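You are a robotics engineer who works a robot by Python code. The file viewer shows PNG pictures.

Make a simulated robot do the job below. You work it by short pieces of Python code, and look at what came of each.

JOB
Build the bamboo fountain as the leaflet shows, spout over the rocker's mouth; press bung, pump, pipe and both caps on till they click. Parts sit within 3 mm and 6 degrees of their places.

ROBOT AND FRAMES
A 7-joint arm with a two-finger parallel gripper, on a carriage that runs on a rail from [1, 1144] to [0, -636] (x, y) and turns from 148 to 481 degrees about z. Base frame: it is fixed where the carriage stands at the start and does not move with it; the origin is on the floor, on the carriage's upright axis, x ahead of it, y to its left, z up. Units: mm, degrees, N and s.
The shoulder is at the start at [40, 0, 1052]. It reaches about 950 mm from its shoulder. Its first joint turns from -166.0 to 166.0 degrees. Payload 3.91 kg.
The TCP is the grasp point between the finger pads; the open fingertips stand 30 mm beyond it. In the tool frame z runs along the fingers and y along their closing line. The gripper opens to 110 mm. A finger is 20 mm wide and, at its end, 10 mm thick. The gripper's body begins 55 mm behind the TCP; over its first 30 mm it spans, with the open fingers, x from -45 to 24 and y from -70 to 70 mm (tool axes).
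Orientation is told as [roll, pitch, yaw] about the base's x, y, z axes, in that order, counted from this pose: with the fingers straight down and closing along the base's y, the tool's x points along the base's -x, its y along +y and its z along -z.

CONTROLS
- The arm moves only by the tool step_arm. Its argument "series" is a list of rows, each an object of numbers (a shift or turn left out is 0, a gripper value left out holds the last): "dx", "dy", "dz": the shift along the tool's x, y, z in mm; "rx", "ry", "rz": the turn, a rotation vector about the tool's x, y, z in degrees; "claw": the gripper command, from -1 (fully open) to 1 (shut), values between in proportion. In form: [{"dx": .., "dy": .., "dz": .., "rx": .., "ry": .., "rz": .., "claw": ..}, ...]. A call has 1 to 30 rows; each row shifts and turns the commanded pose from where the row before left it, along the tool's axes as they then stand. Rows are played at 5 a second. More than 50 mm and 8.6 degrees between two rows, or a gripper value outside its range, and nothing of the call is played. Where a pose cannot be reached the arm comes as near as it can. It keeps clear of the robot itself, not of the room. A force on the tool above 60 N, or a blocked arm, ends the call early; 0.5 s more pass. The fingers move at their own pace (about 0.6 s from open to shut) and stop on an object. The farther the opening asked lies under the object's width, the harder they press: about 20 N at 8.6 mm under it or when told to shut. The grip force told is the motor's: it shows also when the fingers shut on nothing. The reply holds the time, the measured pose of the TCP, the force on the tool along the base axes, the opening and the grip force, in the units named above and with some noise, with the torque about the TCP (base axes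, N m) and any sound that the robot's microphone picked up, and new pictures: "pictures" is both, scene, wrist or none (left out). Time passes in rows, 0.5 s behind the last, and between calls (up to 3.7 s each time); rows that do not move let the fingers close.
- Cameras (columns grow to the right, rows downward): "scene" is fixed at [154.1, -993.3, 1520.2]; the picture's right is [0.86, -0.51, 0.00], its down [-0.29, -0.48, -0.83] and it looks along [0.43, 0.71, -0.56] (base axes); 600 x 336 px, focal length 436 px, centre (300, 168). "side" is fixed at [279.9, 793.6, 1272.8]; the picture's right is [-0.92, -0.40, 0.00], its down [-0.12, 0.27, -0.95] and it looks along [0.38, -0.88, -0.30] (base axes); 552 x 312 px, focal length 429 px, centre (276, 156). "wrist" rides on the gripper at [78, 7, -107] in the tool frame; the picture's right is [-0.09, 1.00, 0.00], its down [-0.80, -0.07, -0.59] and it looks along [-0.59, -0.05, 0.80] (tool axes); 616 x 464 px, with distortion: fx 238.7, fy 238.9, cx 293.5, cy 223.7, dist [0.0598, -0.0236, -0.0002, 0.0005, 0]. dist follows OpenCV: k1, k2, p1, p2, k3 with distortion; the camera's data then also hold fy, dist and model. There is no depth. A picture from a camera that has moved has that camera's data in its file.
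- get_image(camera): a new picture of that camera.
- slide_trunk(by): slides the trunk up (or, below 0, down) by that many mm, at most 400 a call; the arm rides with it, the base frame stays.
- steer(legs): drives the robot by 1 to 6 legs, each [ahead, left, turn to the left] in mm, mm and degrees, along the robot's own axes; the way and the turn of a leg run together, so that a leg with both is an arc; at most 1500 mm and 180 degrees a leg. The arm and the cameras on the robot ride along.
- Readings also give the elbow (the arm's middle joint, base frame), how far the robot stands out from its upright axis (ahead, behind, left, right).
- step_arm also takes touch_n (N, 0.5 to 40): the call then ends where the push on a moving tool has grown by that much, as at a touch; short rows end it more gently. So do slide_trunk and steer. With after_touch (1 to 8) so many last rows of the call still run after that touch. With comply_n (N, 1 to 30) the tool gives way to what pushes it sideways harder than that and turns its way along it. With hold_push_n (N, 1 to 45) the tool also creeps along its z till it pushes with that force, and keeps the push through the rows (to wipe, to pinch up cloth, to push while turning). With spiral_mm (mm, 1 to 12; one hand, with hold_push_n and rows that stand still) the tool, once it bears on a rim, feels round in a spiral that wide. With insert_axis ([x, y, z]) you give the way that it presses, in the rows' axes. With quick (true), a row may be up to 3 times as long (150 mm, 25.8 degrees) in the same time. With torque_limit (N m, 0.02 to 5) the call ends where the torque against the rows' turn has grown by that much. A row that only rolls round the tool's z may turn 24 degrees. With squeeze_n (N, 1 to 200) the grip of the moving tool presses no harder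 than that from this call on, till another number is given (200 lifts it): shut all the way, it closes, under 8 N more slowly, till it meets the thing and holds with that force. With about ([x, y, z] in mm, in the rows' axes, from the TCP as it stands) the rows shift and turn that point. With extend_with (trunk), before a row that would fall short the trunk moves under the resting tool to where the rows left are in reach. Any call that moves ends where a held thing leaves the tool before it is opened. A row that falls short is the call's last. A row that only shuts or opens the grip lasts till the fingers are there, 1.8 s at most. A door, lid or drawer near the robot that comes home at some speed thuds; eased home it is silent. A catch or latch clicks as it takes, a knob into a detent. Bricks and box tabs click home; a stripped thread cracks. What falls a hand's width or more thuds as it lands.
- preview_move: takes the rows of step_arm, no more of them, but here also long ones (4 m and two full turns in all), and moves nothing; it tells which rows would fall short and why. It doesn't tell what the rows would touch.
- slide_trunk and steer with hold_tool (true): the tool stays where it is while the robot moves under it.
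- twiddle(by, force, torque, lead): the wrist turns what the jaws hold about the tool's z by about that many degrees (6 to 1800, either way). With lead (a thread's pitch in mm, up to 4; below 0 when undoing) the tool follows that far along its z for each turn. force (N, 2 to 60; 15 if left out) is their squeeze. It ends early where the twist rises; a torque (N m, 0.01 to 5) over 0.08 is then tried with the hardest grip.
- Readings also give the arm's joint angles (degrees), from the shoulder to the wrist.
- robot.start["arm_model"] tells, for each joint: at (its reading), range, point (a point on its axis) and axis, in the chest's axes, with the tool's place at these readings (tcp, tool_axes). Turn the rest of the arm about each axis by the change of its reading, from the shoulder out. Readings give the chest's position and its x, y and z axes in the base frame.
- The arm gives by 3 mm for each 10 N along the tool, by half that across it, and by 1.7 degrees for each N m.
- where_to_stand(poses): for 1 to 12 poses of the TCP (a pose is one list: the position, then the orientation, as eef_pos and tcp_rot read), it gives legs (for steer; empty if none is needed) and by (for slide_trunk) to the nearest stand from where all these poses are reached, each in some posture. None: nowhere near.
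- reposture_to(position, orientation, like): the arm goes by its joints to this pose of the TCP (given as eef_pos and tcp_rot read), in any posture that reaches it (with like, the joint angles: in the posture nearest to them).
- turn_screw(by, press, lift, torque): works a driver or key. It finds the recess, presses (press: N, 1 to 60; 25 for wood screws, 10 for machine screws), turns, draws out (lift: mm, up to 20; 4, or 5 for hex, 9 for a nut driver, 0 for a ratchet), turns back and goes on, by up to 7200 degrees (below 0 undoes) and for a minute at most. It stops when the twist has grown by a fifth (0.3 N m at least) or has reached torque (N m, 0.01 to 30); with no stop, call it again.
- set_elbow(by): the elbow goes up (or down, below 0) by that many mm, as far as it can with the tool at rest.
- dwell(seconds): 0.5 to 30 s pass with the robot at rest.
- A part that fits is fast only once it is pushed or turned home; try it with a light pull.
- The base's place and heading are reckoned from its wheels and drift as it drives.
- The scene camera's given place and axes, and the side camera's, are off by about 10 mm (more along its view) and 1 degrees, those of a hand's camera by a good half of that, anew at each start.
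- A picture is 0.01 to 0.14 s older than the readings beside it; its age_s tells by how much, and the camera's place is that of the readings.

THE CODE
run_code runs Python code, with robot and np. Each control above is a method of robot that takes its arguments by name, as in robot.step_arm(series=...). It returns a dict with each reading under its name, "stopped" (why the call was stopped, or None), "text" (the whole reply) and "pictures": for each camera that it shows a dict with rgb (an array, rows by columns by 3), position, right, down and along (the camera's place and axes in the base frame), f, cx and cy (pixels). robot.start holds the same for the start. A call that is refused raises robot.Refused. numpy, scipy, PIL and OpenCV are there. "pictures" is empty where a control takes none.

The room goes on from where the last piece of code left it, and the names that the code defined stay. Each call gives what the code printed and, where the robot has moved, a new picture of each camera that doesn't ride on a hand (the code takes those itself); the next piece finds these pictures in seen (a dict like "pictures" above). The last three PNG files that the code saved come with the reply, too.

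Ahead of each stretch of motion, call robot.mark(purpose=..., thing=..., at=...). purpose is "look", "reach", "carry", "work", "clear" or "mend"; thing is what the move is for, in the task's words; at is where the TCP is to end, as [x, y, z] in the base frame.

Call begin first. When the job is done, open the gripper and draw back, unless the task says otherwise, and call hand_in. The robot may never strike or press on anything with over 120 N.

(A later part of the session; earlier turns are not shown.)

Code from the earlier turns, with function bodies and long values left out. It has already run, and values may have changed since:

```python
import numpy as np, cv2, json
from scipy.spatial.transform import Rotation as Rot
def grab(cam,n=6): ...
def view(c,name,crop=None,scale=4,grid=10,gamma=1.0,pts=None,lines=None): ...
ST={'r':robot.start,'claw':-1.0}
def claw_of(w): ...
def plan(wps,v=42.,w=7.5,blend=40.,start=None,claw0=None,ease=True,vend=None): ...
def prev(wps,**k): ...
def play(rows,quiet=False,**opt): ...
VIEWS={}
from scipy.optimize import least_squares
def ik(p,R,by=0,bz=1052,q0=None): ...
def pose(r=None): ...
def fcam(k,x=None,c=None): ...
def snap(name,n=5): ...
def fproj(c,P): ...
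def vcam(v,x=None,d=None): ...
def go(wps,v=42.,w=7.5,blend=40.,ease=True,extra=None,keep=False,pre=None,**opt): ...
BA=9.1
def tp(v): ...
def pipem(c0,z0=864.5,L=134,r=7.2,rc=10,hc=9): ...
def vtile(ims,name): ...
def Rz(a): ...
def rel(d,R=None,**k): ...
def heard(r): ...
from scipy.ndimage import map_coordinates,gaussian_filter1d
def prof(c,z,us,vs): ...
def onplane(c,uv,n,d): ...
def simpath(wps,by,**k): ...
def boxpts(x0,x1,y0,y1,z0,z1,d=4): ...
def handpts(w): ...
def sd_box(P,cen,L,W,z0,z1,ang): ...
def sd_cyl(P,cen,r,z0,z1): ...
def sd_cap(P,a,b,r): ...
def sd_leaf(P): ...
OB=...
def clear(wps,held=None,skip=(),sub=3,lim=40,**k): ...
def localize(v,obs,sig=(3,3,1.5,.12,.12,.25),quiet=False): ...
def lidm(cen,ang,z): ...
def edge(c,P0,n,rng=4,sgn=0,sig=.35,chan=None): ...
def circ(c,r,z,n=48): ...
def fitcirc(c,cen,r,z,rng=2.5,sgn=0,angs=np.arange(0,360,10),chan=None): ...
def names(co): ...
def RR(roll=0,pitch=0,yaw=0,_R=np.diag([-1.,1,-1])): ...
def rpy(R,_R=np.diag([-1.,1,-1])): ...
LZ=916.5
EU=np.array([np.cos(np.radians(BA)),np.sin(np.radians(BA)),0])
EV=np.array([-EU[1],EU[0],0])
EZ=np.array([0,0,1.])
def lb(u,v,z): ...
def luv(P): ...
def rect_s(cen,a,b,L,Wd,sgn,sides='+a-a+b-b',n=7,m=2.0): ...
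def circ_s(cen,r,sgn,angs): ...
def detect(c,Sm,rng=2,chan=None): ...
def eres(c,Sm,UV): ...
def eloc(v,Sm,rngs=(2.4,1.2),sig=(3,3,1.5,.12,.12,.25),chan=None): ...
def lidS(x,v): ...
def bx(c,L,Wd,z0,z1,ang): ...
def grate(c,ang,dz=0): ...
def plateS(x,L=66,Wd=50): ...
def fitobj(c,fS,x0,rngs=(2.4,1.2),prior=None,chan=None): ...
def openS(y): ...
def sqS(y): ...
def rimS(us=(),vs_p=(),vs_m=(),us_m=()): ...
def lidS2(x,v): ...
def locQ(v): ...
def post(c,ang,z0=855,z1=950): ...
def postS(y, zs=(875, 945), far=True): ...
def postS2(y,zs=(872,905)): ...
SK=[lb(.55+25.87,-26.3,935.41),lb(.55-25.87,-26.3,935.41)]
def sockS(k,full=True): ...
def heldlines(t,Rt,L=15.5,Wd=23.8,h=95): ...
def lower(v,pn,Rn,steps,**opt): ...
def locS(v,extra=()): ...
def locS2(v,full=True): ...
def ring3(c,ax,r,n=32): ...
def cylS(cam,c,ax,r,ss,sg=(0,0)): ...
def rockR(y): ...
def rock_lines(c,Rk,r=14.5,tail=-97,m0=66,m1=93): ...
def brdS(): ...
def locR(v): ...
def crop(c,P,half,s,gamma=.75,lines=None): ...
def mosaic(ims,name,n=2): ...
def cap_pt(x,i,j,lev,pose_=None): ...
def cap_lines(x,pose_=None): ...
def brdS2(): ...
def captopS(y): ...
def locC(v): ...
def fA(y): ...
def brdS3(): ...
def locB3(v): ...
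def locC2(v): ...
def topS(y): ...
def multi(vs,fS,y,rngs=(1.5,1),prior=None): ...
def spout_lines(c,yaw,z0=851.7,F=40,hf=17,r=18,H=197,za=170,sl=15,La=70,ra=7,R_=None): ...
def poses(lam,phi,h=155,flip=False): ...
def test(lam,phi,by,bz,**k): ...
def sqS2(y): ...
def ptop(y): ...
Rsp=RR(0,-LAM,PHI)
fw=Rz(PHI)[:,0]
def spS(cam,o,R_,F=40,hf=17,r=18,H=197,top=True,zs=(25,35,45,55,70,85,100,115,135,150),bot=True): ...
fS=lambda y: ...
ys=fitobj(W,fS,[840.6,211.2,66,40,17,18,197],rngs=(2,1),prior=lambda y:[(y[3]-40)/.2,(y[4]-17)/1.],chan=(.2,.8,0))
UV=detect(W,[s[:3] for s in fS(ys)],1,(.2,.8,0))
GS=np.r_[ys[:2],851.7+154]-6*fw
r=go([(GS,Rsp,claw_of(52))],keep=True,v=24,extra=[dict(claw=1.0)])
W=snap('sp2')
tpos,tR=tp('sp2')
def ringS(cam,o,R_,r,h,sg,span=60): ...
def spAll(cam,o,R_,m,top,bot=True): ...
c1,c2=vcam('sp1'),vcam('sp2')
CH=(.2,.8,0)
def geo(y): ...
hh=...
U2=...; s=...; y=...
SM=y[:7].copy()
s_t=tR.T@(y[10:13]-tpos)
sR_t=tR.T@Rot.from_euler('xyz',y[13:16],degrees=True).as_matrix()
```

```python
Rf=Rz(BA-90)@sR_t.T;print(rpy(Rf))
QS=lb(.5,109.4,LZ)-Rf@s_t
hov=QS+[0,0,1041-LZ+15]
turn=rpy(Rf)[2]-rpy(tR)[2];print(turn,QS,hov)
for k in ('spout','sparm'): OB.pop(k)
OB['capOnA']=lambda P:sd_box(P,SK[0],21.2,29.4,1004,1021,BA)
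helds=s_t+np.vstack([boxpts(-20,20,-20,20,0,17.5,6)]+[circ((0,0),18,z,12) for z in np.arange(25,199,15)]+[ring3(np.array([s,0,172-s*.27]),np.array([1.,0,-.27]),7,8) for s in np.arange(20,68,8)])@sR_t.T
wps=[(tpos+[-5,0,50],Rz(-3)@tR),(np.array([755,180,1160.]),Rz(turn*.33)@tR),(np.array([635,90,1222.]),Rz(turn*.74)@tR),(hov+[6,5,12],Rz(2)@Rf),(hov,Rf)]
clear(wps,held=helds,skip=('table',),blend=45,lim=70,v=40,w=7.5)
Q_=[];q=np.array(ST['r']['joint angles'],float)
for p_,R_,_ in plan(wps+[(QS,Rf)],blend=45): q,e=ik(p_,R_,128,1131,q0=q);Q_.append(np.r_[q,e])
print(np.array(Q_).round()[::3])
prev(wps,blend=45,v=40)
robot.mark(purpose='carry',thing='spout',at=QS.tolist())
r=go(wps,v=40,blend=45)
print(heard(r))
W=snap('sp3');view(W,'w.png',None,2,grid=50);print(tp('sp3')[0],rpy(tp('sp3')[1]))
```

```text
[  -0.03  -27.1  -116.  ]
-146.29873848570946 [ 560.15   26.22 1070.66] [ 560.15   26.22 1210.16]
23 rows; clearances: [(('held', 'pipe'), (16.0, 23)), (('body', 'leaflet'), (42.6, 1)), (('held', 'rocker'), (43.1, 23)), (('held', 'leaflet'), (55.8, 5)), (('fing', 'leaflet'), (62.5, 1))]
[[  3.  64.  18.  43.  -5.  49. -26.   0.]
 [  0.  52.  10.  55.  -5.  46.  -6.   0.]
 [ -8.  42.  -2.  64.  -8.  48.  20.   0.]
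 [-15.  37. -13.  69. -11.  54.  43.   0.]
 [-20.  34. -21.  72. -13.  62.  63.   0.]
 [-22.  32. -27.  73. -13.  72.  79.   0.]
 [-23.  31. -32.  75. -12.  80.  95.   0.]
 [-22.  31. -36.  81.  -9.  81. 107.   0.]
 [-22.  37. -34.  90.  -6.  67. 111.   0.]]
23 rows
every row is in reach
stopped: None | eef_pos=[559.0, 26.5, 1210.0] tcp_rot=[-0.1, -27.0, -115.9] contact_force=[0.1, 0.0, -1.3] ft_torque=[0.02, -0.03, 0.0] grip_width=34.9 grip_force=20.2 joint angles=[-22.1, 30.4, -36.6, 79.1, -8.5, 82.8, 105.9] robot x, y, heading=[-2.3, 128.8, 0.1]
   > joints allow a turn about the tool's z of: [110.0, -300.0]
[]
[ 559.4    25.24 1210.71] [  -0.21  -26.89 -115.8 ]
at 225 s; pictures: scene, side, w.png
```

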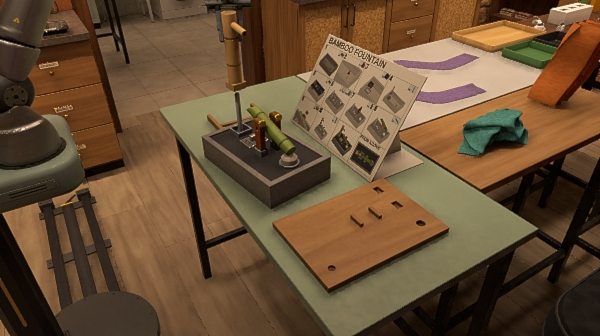

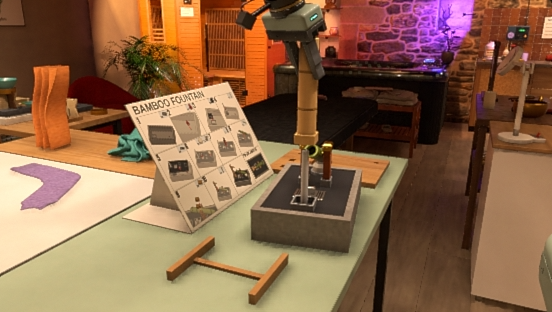

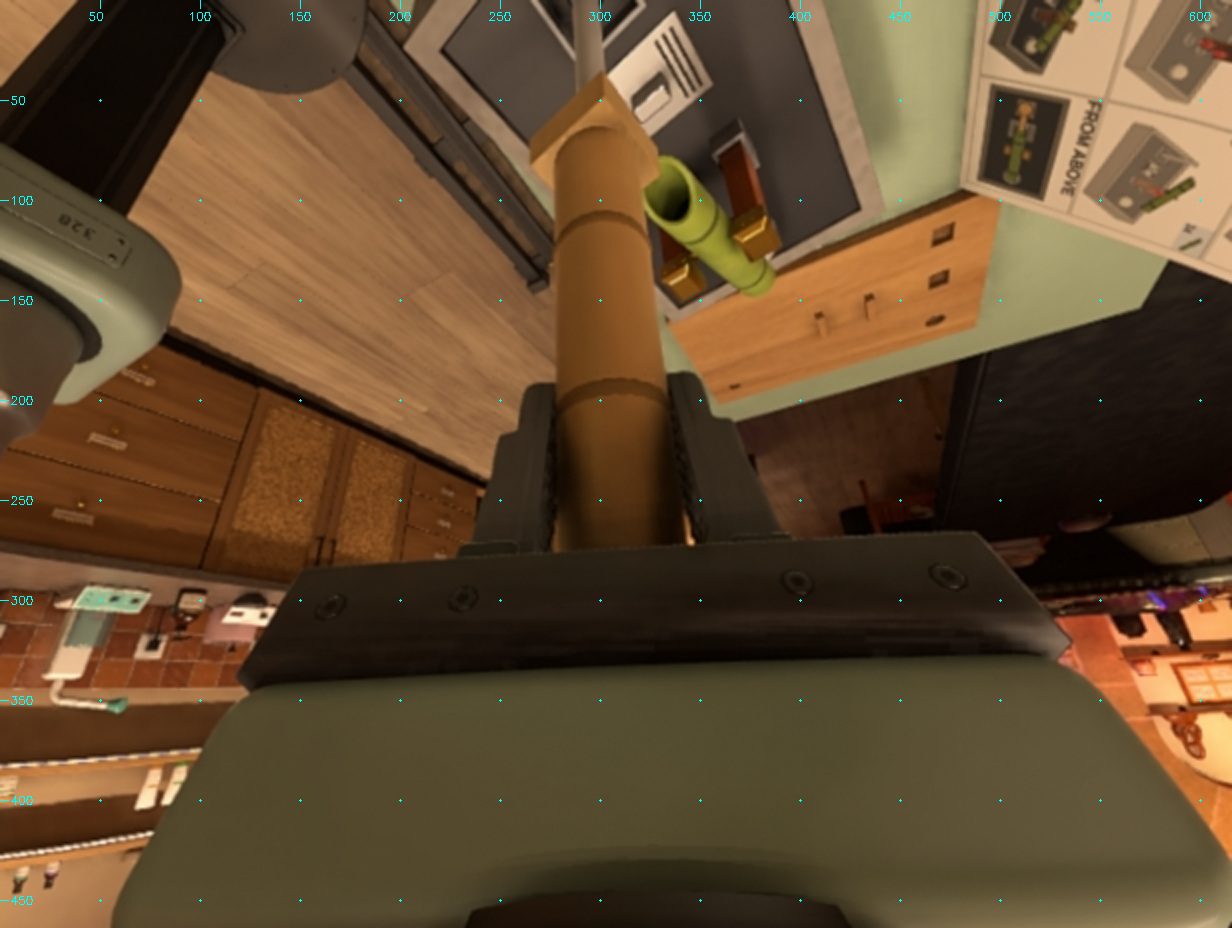

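```python
def locP(v,sq='-a-b',vp=np.arange(-135,60,10),vm=np.arange(75,140,8),us=np.arange(-80,-45,8),um=np.arange(30,80,8)):
    c=lb(.55,109.3,930.97)
    Sm=rimS(us,vp,vm,um)+rect_s(c,EU,EV,46.63,46.63,-1,sq,m=8)+rect_s(c,EU,EV,41.16,41.16,1,sq,m=8)
    return eloc(v,Sm,rngs=(3,1.5))
W=locP('sp3');tpos,tR=tp('sp3')
def inhand(v,bot=True):
    cam=vcam(v);p_,R_=tp(v);o=p_+R_@s_t;Ro=R_@sR_t
    fS=lambda y:spAll(cam,o+y[:3],Rot.from_rotvec(np.radians(y[3:])).as_matrix()@Ro,SM,False,bot=False)
    def fS2(y):
        Sm=fS(y);return [s for s in Sm if not (len(s)>3 and abs(s[3]@Ro[:,2])>.9)]
    y=fitobj(cam,fS2,np.zeros(6),rngs=(1.5,1),prior=lambda y:np.r_[y[:3]/1.5,y[3:]/.6],chan=CH)
    return o,Ro,y
o,Ro,dy=inhand('sp3')
print('foot',luv(o),Rot.from_matrix(Rz(90-BA)@Ro).as_euler('xyz',degrees=True))
Lsp=[o+l@Ro.T for l in spout_lines((0,0),0,0,F=SM[0],hf=SM[1],r=SM[2],H=SM[3],za=171.5,La=64)]
Lpipe=[circ(lb(.3,109.6,0),5.3,1040),circ(lb(.3,109.6,0),7,1037),circ(lb(.3,109.6,0),7,980),circ(lb(.3,109.6,0),7,935)]+bx(lb(.55,109.3,0),46.63,46.63,930.97,930.97,BA)[:1]
view(W,'a.png',(200,0,400,160),7,grid=10,lines=[fproj(W,l) for l in Lsp[:7]+Lpipe])
S=fcam('S',c=grab('scene',12));D=fcam('D',c=grab('side',12))
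view(S,'b.png',(215,60,260,140),16,gamma=.7,lines=[fproj(S,l) for l in Lsp[:6]+Lpipe]);view(D,'c.png',(280,115,330,210),14,gamma=.8,lines=[fproj(D,l) for l in Lsp[:6]+Lpipe])
```

```text
sp3 offset [ 0.31  1.02 -2.29 -0.54  0.1   0.01] sd [0.7  0.57 0.51 0.13 0.14 0.06] n 63 rms px 0.18
fit [ 0.14  0.21  0.18 -0.07  0.01 -0.08] sd [0.14 0.19 0.53 0.18 0.11 0.34] rms 0.21 n 54
foot [  -0.43  108.83 1054.29] [-0.19 -0.25  0.13]
at 225 s; pictures: a.png, b.png, c.png
```

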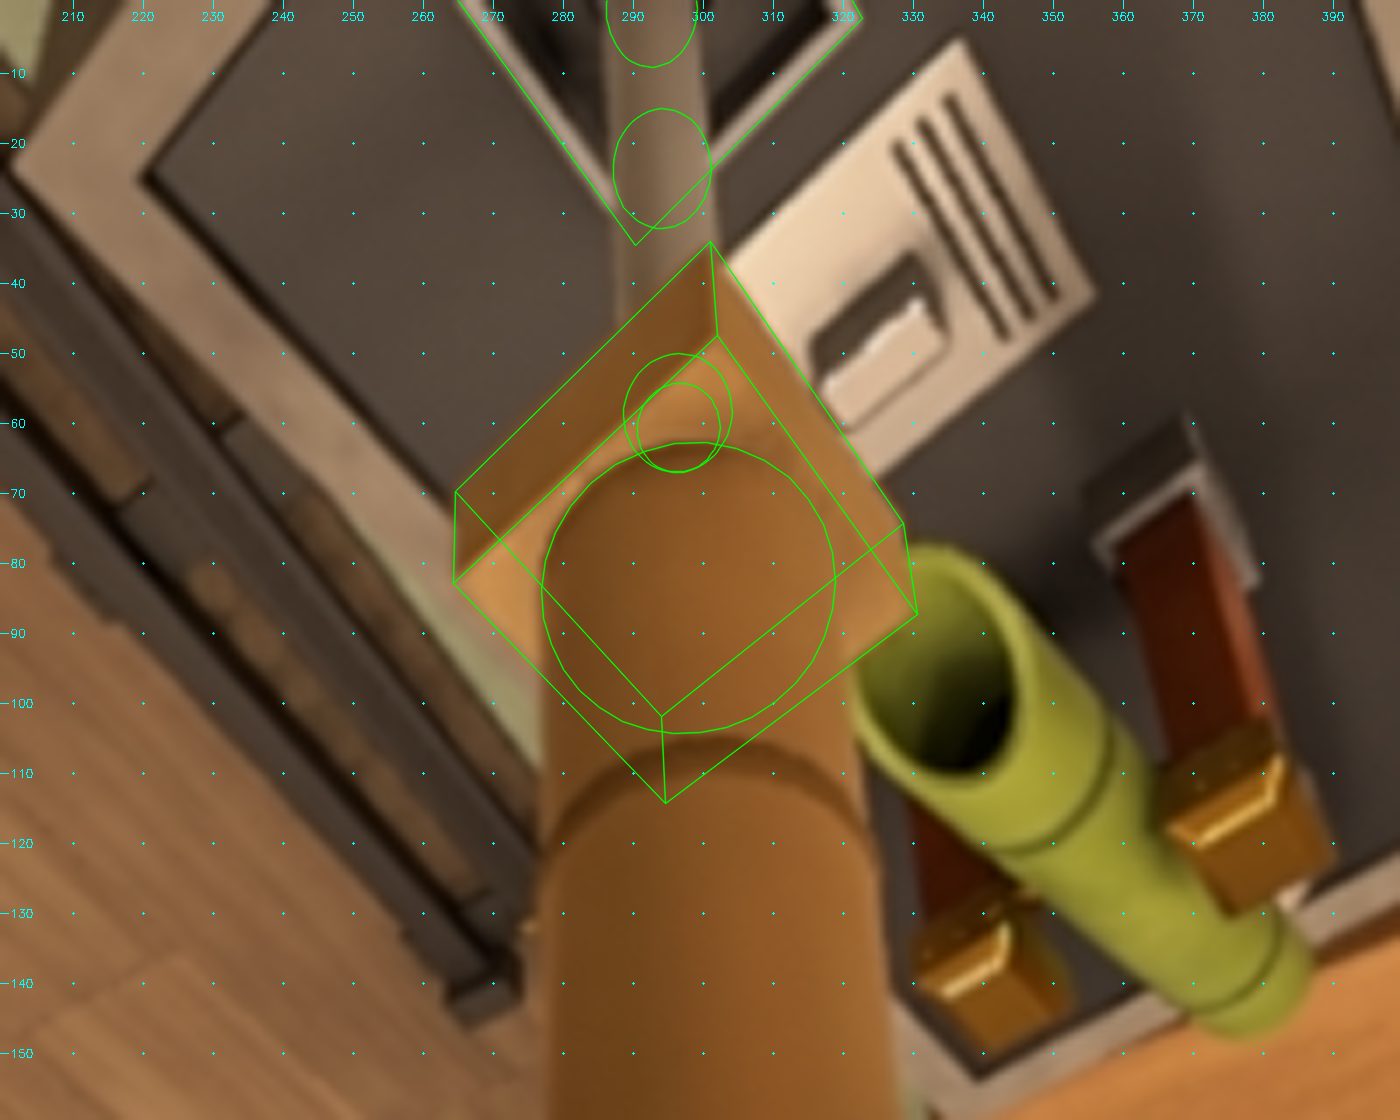

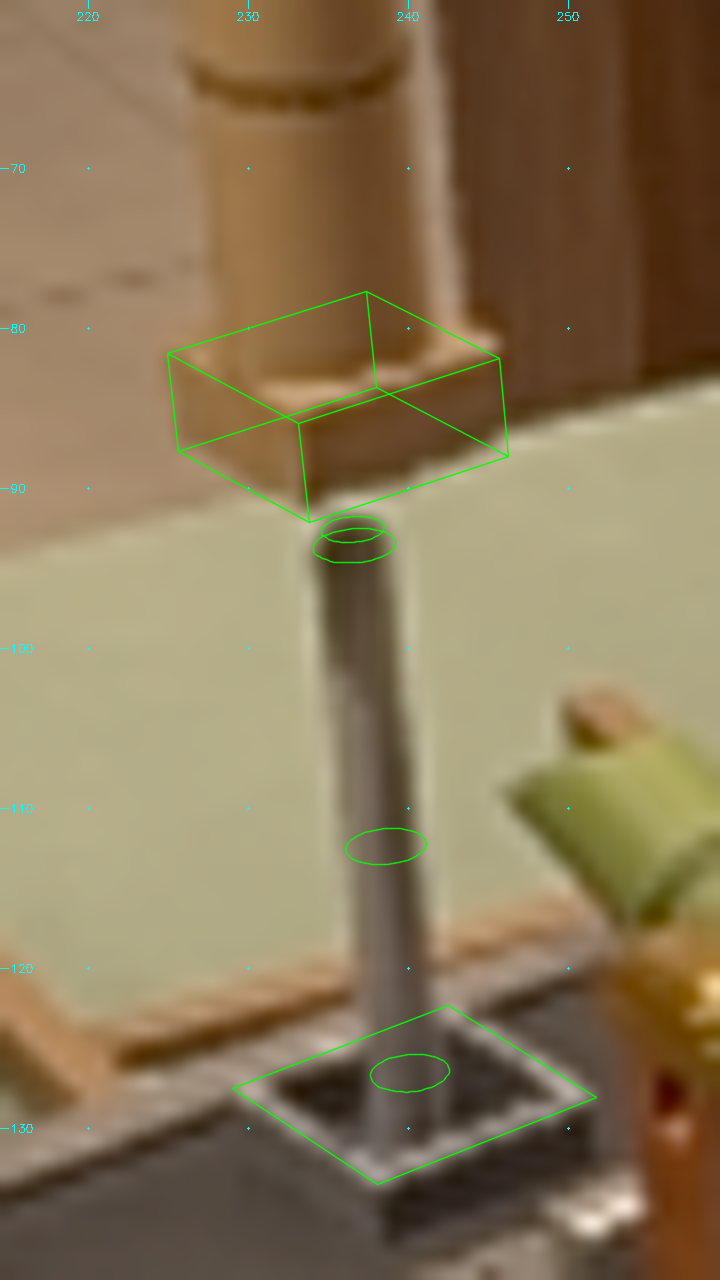

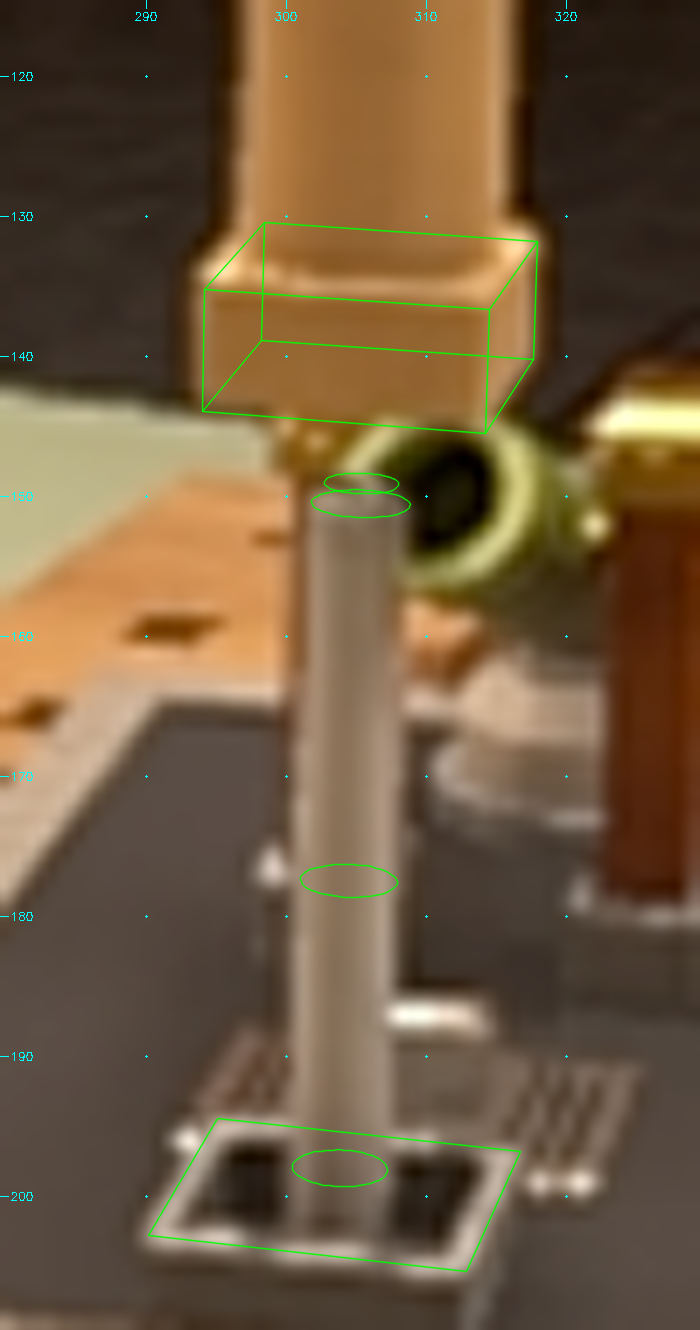

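```python
praw,Rraw=VIEWS['sp3']['tcp'],VIEWS['sp3']['R']
print('raw foot',luv(praw+Rraw@s_t),Rot.from_matrix(Rz(90-BA)@Rraw@sR_t).as_euler('xyz',degrees=True))
d=0.7*EU+0.5*EV
rows=[rel(d+[0,0,-5],Rraw),rel([0,0,-5],Rraw)]+[rel([0,0,-2.5],Rraw)]*5+[rel([0,0,-5],Rraw)]*19
r=play(rows,touch_n=2.6);print(heard(r))
W=snap('sp4');view(W,'w.png',(130,0,470,200),4,grid=20)
praw,Rraw=tp('sp4');print('raw foot',luv(praw+Rraw@s_t),Rot.from_matrix(Rz(90-BA)@Rraw@sR_t).as_euler('xyz',degrees=True))
```

```text
raw foot [  -0.41  109.26 1056.53] [-0.01  0.27  0.12]
stopped: None | eef_pos=[560.4, 26.8, 1091.1] tcp_rot=[-0.1, -27.0, -115.8] contact_force=[-0.6, 0.5, -1.0] ft_torque=[0.01, 0.01, 0.0] grip_width=34.9 grip_force=19.8 joint angles=[-22.0, 36.7, -34.9, 89.4, -6.1, 67.7, 110.0] robot x, y, heading=[-2.3, 128.8, 0.1]
   > joints allow a turn about the tool's z of: [110.0, -310.0]
[]
raw foot [  0.99 110.65 936.57] [-0.08  0.24  0.18]
at 231 s; pictures: scene, side, w.png
```

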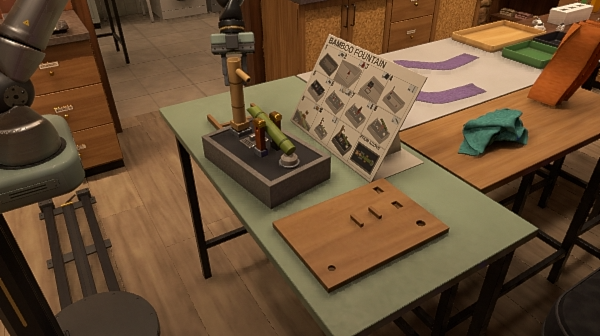

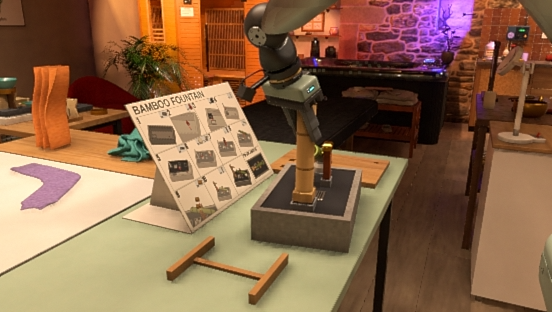

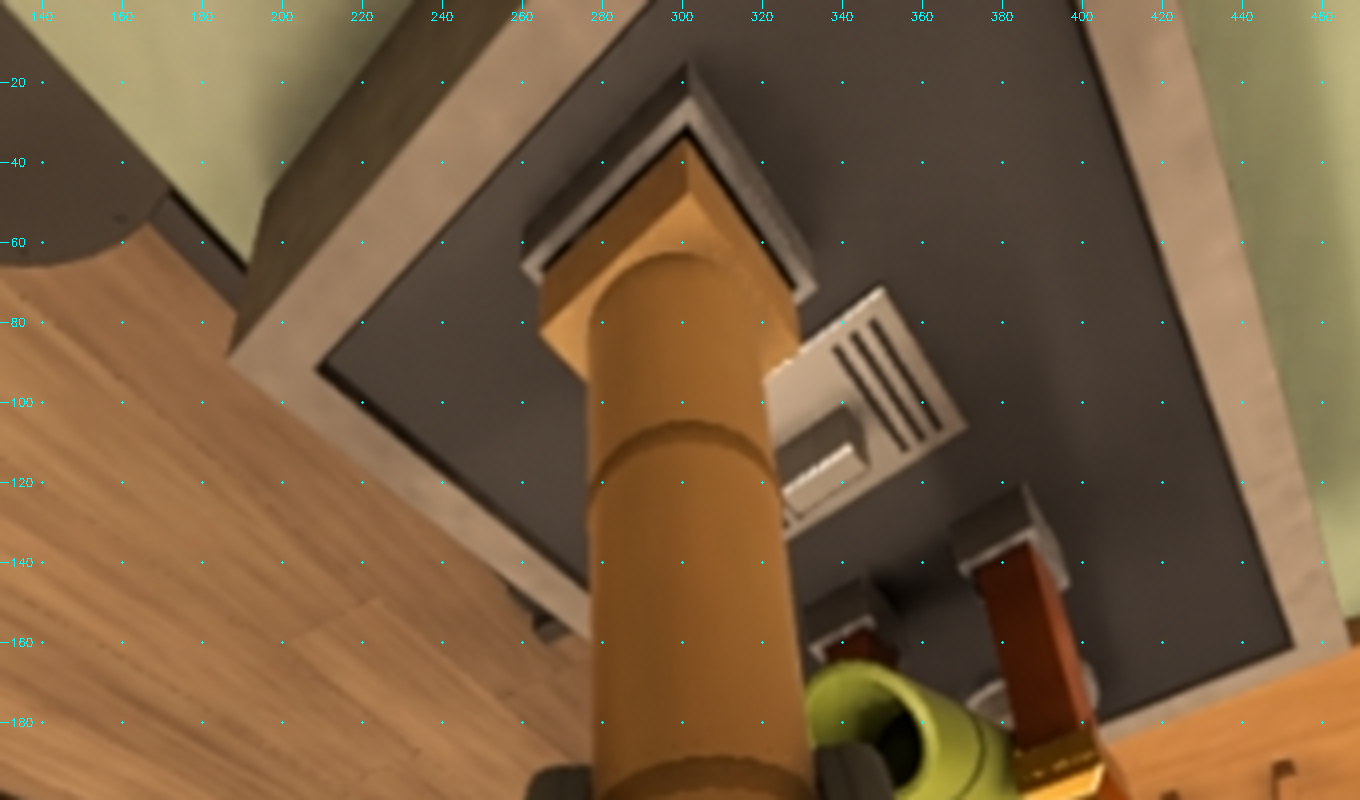

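```python
def locP2(v): return locP(v,'+a+b',vp=np.arange(-135,70,10),vm=np.arange(40,140,10),us=np.arange(-80,15,10),um=np.arange(45,80,8))
W=locP2('sp4');tpos,tR=tp('sp4')
o,Ro,dy=inhand('sp4')
print('foot',luv(o),Rot.from_matrix(Rz(90-BA)@Ro).as_euler('xyz',degrees=True))
def sqS3(y):
    c=lb(y[0],y[1],930.97);R_=Rz(BA+y[2]);return rect_s(c,R_[:,0],R_[:,1],46.63,46.63,-1,'+a+b',m=4)+rect_s(c,R_[:,0],R_[:,1],41.16,41.16,1,'+a+b',m=4)
print(fitobj(W,sqS3,[.55,109.3,0],rngs=(1.2,.8)))
Lsp=[o+l@Ro.T for l in spout_lines((0,0),0,0,F=SM[0],hf=SM[1],r=SM[2],H=SM[3],za=171.5,La=64)]
Lq=bx(lb(.55,109.3,0),46.63,46.63,930.97,930.97,BA)[:1]+bx(lb(.55,109.3,0),41.16,41.16,930.97,930.97,BA)[:1]
view(W,'a.png',(252,10,342,100),13,grid=10,gamma=.7,lines=[fproj(W,l) for l in Lsp[:2]+Lq])
S=fcam('S',c=grab('scene',12));D=fcam('D',c=grab('side',12))
view(S,'b.png',(222,110,258,142),26,gamma=.6,lines=[fproj(S,l) for l in Lsp[:2]+Lq[:1]]);view(D,'c.png',(284,180,324,214),26,gamma=.8,lines=[fproj(D,l) for l in Lsp[:2]+Lq[:1]])
```

```text
sp4 offset [-0.11 -0.02 -1.81 -0.59  0.19  0.03] sd [0.34 0.23 0.3  0.1  0.12 0.04] n 74 rms px 0.24
fit [ 0.13  0.18 -0.13  0.07 -0.04  0.22] sd [0.12 0.18 0.52 0.18 0.11 0.33] rms 0.17 n 57
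foot [  0.12 109.15 934.83] [-0.37 -0.31  0.2 ]
fit [  0.44 109.11   0.16] sd [0.07 0.08 0.25] rms 0.2 n 28
[  0.44 109.11   0.16]
at 231 s; pictures: a.png, b.png, c.png
```

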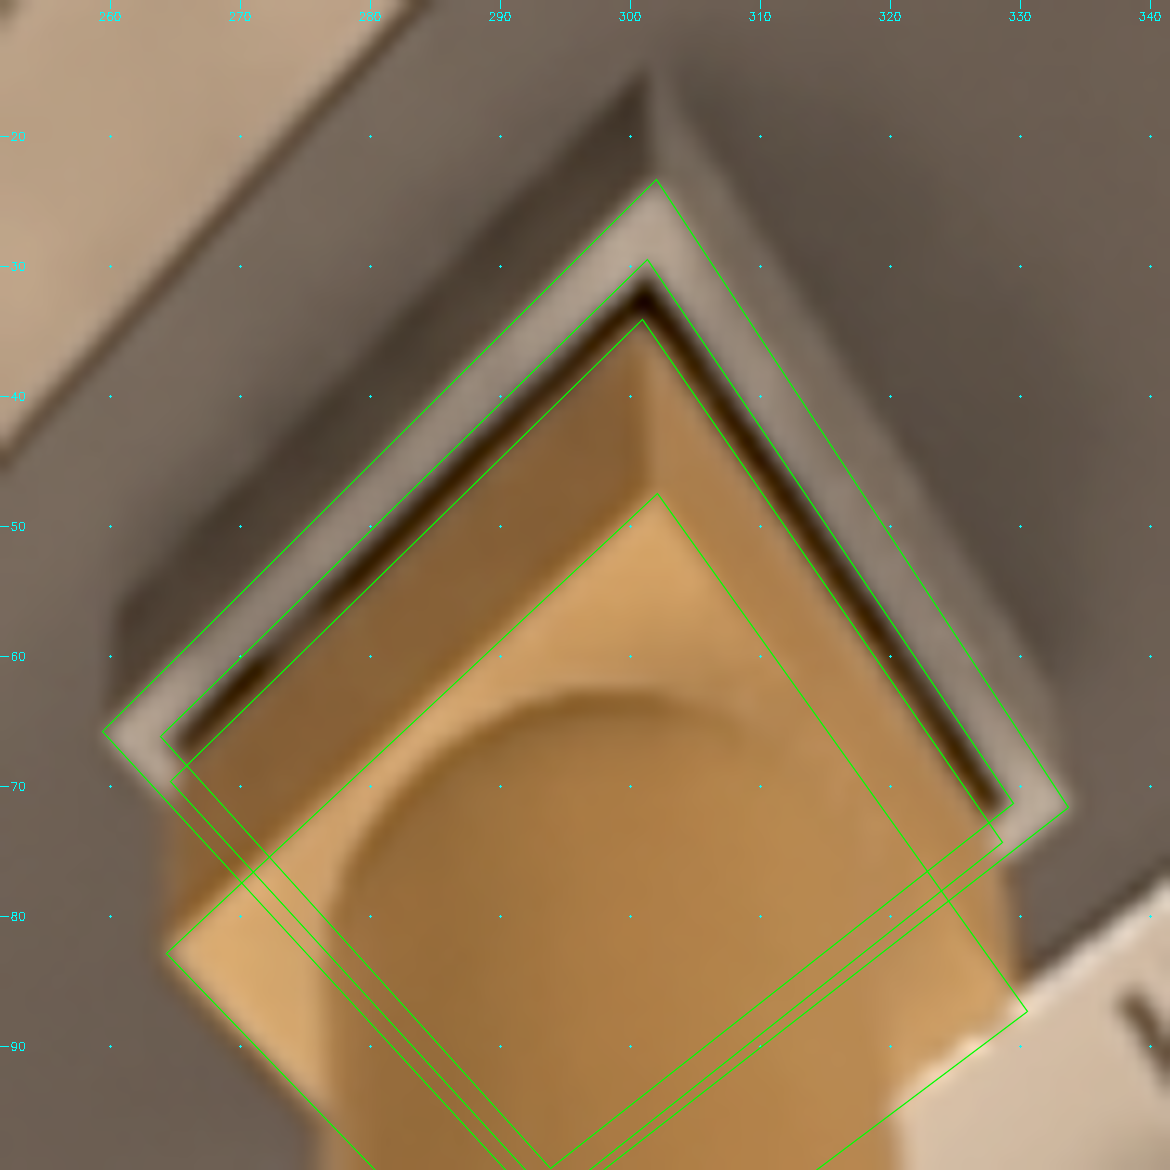

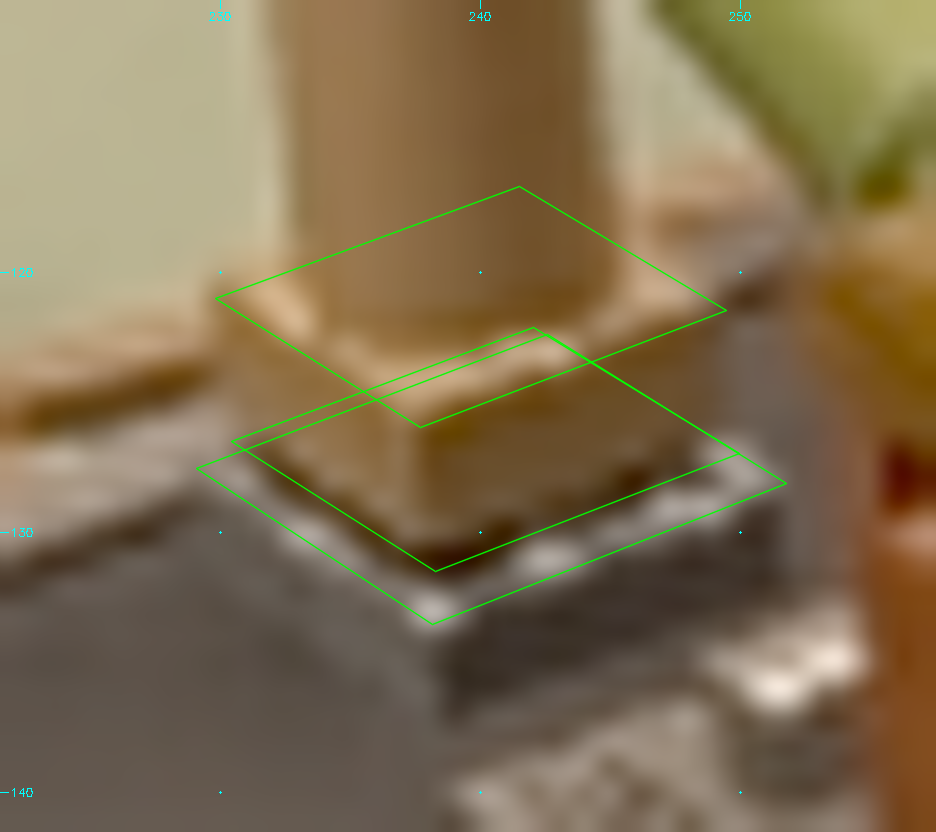

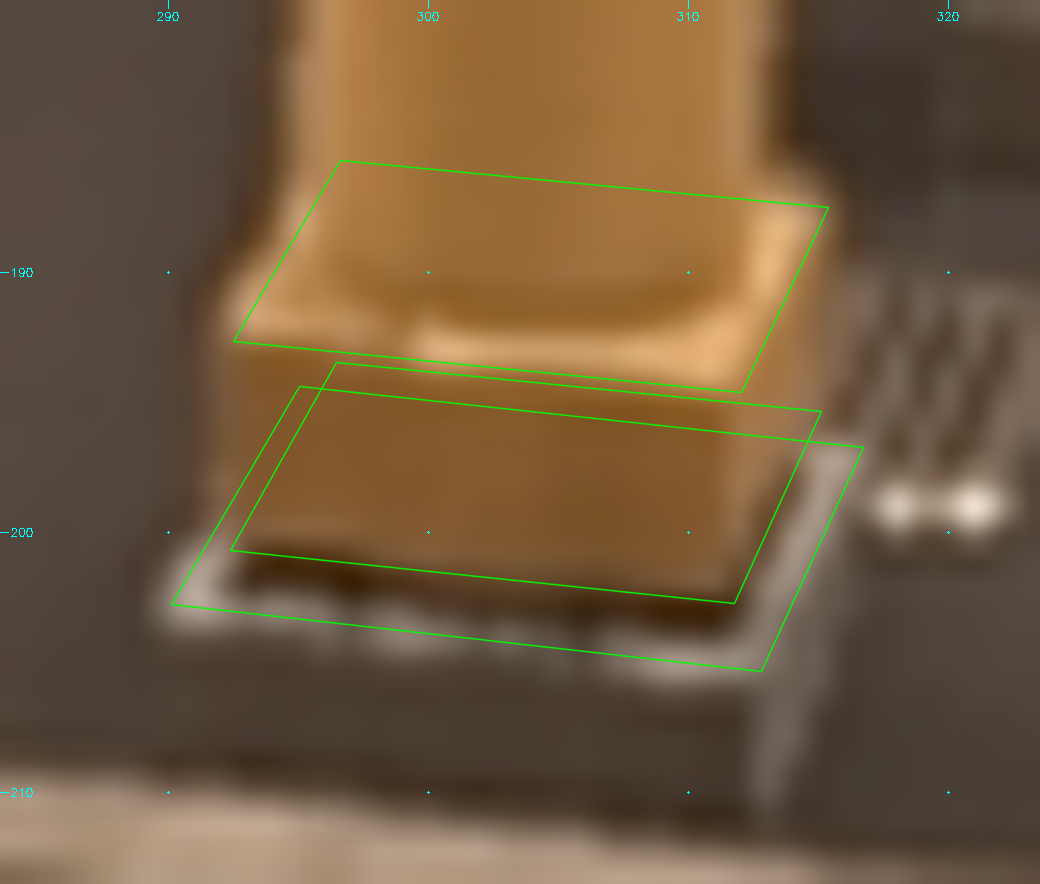

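```python
Rraw=VIEWS['sp4']['R']
rows=[rel(0.2*EU-0.15*EV+[0,0,-1.5],Rraw)]+[rel([0,0,-1.5],Rraw)]*4+[rel([0,0,-2.2],Rraw)]*4+[rel([0,0,-1.1],Rraw)]*7
r=play(rows,touch_n=3.2);print(heard(r))
W=snap('sp5');W=locP2('sp5');tpos,tR=tp('sp5')
o,Ro,dy=inhand('sp5')
print('foot',luv(o),Rot.from_matrix(Rz(90-BA)@Ro).as_euler('xyz',degrees=True))
view(W,'w.png',(130,0,470,200),4,grid=20)
D=fcam('D',c=grab('side',12));view(D,'c.png',(275,110,345,220),11,gamma=.8)
```

```text
stopped: stopped in row 12: the force on the tool changed by as much as was asked; the commanded pose now lies on the row's line, as far along as the tool got | eef_pos=[559.9, 25.8, 1073.6] tcp_rot=[-0.1, -27.0, -115.8] contact_force=[0.6, 0.6, -0.4] ft_torque=[-0.05, 0.01, 0.02] grip_width=34.9 grip_force=20.2 joint angles=[-21.8, 38.0, -34.6, 90.3, -5.7, 65.7, 110.4] robot x, y, heading=[-2.3, 128.8, 0.1]
   > joints allow a turn about the tool's z of: [110.0, -310.0]
   > stopped in row 12: the force on the tool changed by as much as was asked; the commanded pose now lies on the row's line, as far along as the tool got
[]
sp5 offset [-0.36  0.2  -1.35 -0.48  0.15  0.01] sd [0.27 0.18 0.28 0.09 0.11 0.04] n 74 rms px 0.22
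fit [-0.06  0.17 -0.09  0.05  0.03  0.07] sd [0.11 0.18 0.52 0.18 0.1  0.3 ] rms 0.15 n 57
foot [  0.18 108.48 918.56] [-0.16 -0.26  0.25]
at 234 s; pictures: scene, side, w.png, c.png
```

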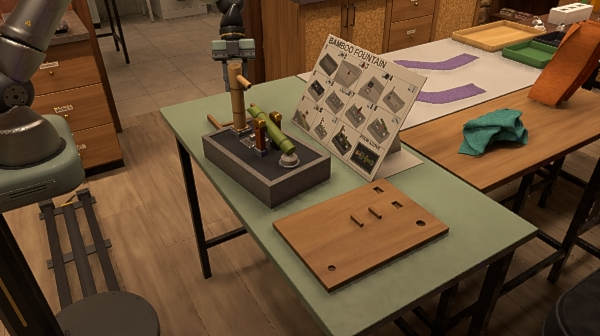

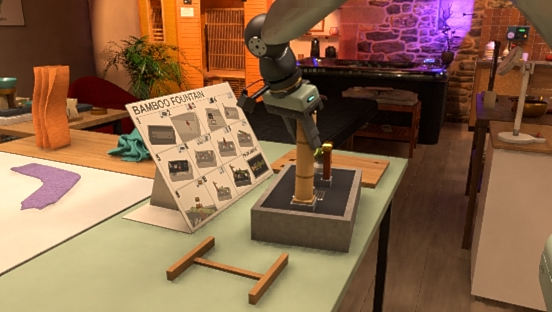

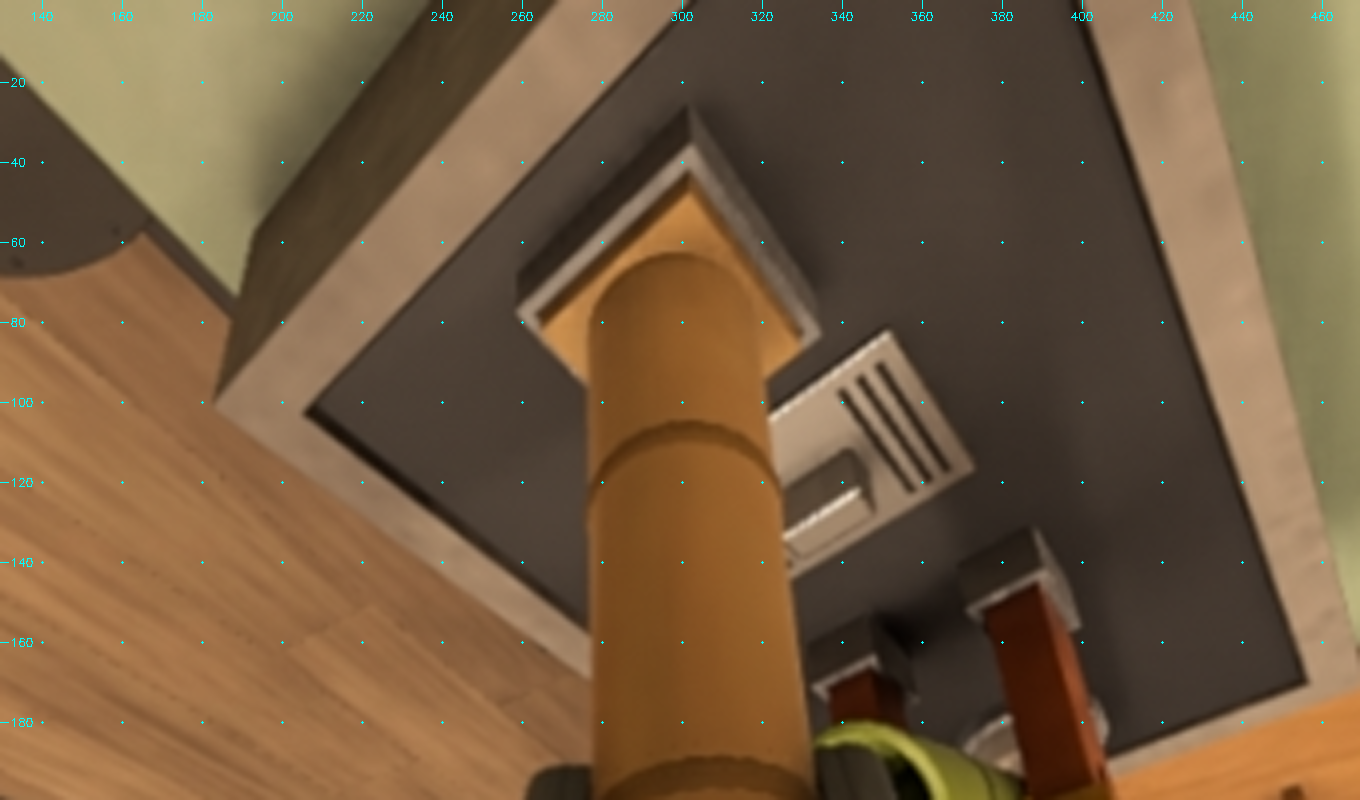

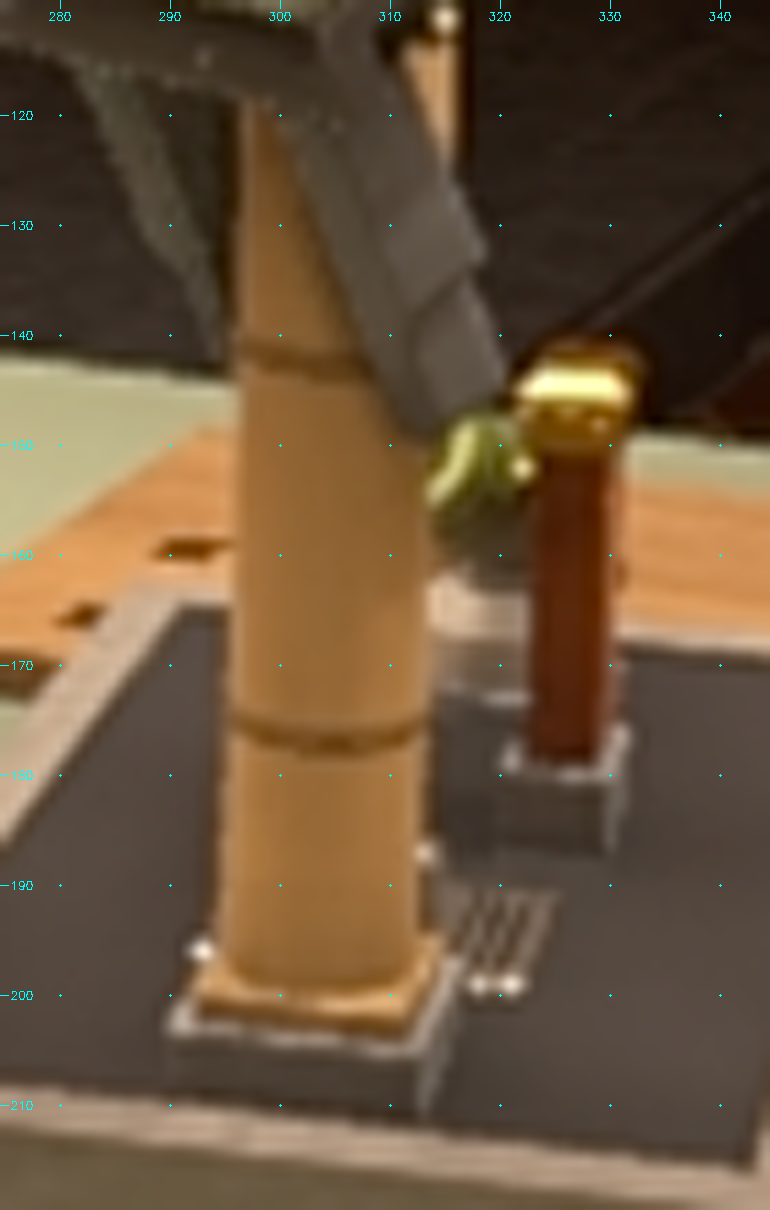

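```python
tpos,tR=pose()
o=lb(.4,109.1,LZ);aY=Rz(BA-90)@np.array([np.cos(np.radians(15)),0,-np.sin(np.radians(15))]);a0=o+[0,0,172]
OB['spout']=lambda P:sd_cyl(P,o,18,LZ,LZ+198);OB['sparm']=lambda P:sd_cap(P,a0,a0+66*aY,7)
END=tpos-tR[:,2]*150+[-15,45,0]
wps=[(tpos-tR[:,2]*85,tR,claw_of(60)),(END,tR,claw_of(100))]
clear(wps,claw0=claw_of(56),blend=25,v=34);prev(wps,claw0=claw_of(56),blend=25,v=34)
robot.mark(purpose='clear',thing='spout',at=END.tolist())
r=play([dict(claw=claw_of(56))]);print(heard(r))
W=snap('sp6')
r=go(wps,blend=25,v=34);print(heard(r))
W=snap('end');view(W,'w.png',None,2,grid=50)
S=fcam('S',c=grab('scene',12));D=fcam('D',c=grab('side',12))
view(S,'b.png',(195,50,340,210),7,grid=0,gamma=.7);view(D,'c.png',(245,85,370,255),7,grid=0,gamma=.85)
```

```text
7 rows; clearances: [(('fing', 'spout'), (9.4, 1)), (('fing', 'sparm'), (15.3, 1)), (('body', 'spout'), (18.1, 1)), (('fing', 'pipe'), (20.9, 1)), (('fing', 'rocker'), (38.0, 1))]
7 rows
every row is in reach
stopped: None | eef_pos=[559.9, 25.8, 1073.6] tcp_rot=[-0.1, -27.0, -115.8] contact_force=[0.4, 0.2, 0.1] ft_torque=[0.02, 0.01, 0.02] grip_width=55.6 grip_force=0.0 joint angles=[-21.8, 38.0, -34.6, 90.3, -5.7, 65.8, 110.4] robot x, y, heading=[-2.3, 128.8, 0.1]
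   > mean force: [-0.18, 0.03, 0.06]
   > joints allow a turn about the tool's z of: [110.0, -310.0]
[]
stopped: None | eef_pos=[574.4, 132.2, 1208.6] tcp_rot=[-0.1, -26.9, -116.0] contact_force=[-0.6, 0.0, 0.3] ft_torque=[0.02, 0.02, -0.01] grip_width=99.9 grip_force=0.0 joint angles=[-29.8, 33.8, -34.5, 73.5, -6.1, 89.3, 115.0] robot x, y, heading=[-2.3, 128.7, 0.1]
   > joints allow a turn about the tool's z of: [100.0, -310.0]
[]
at 237 s; pictures: scene, side, w.png, b.png, c.png
```

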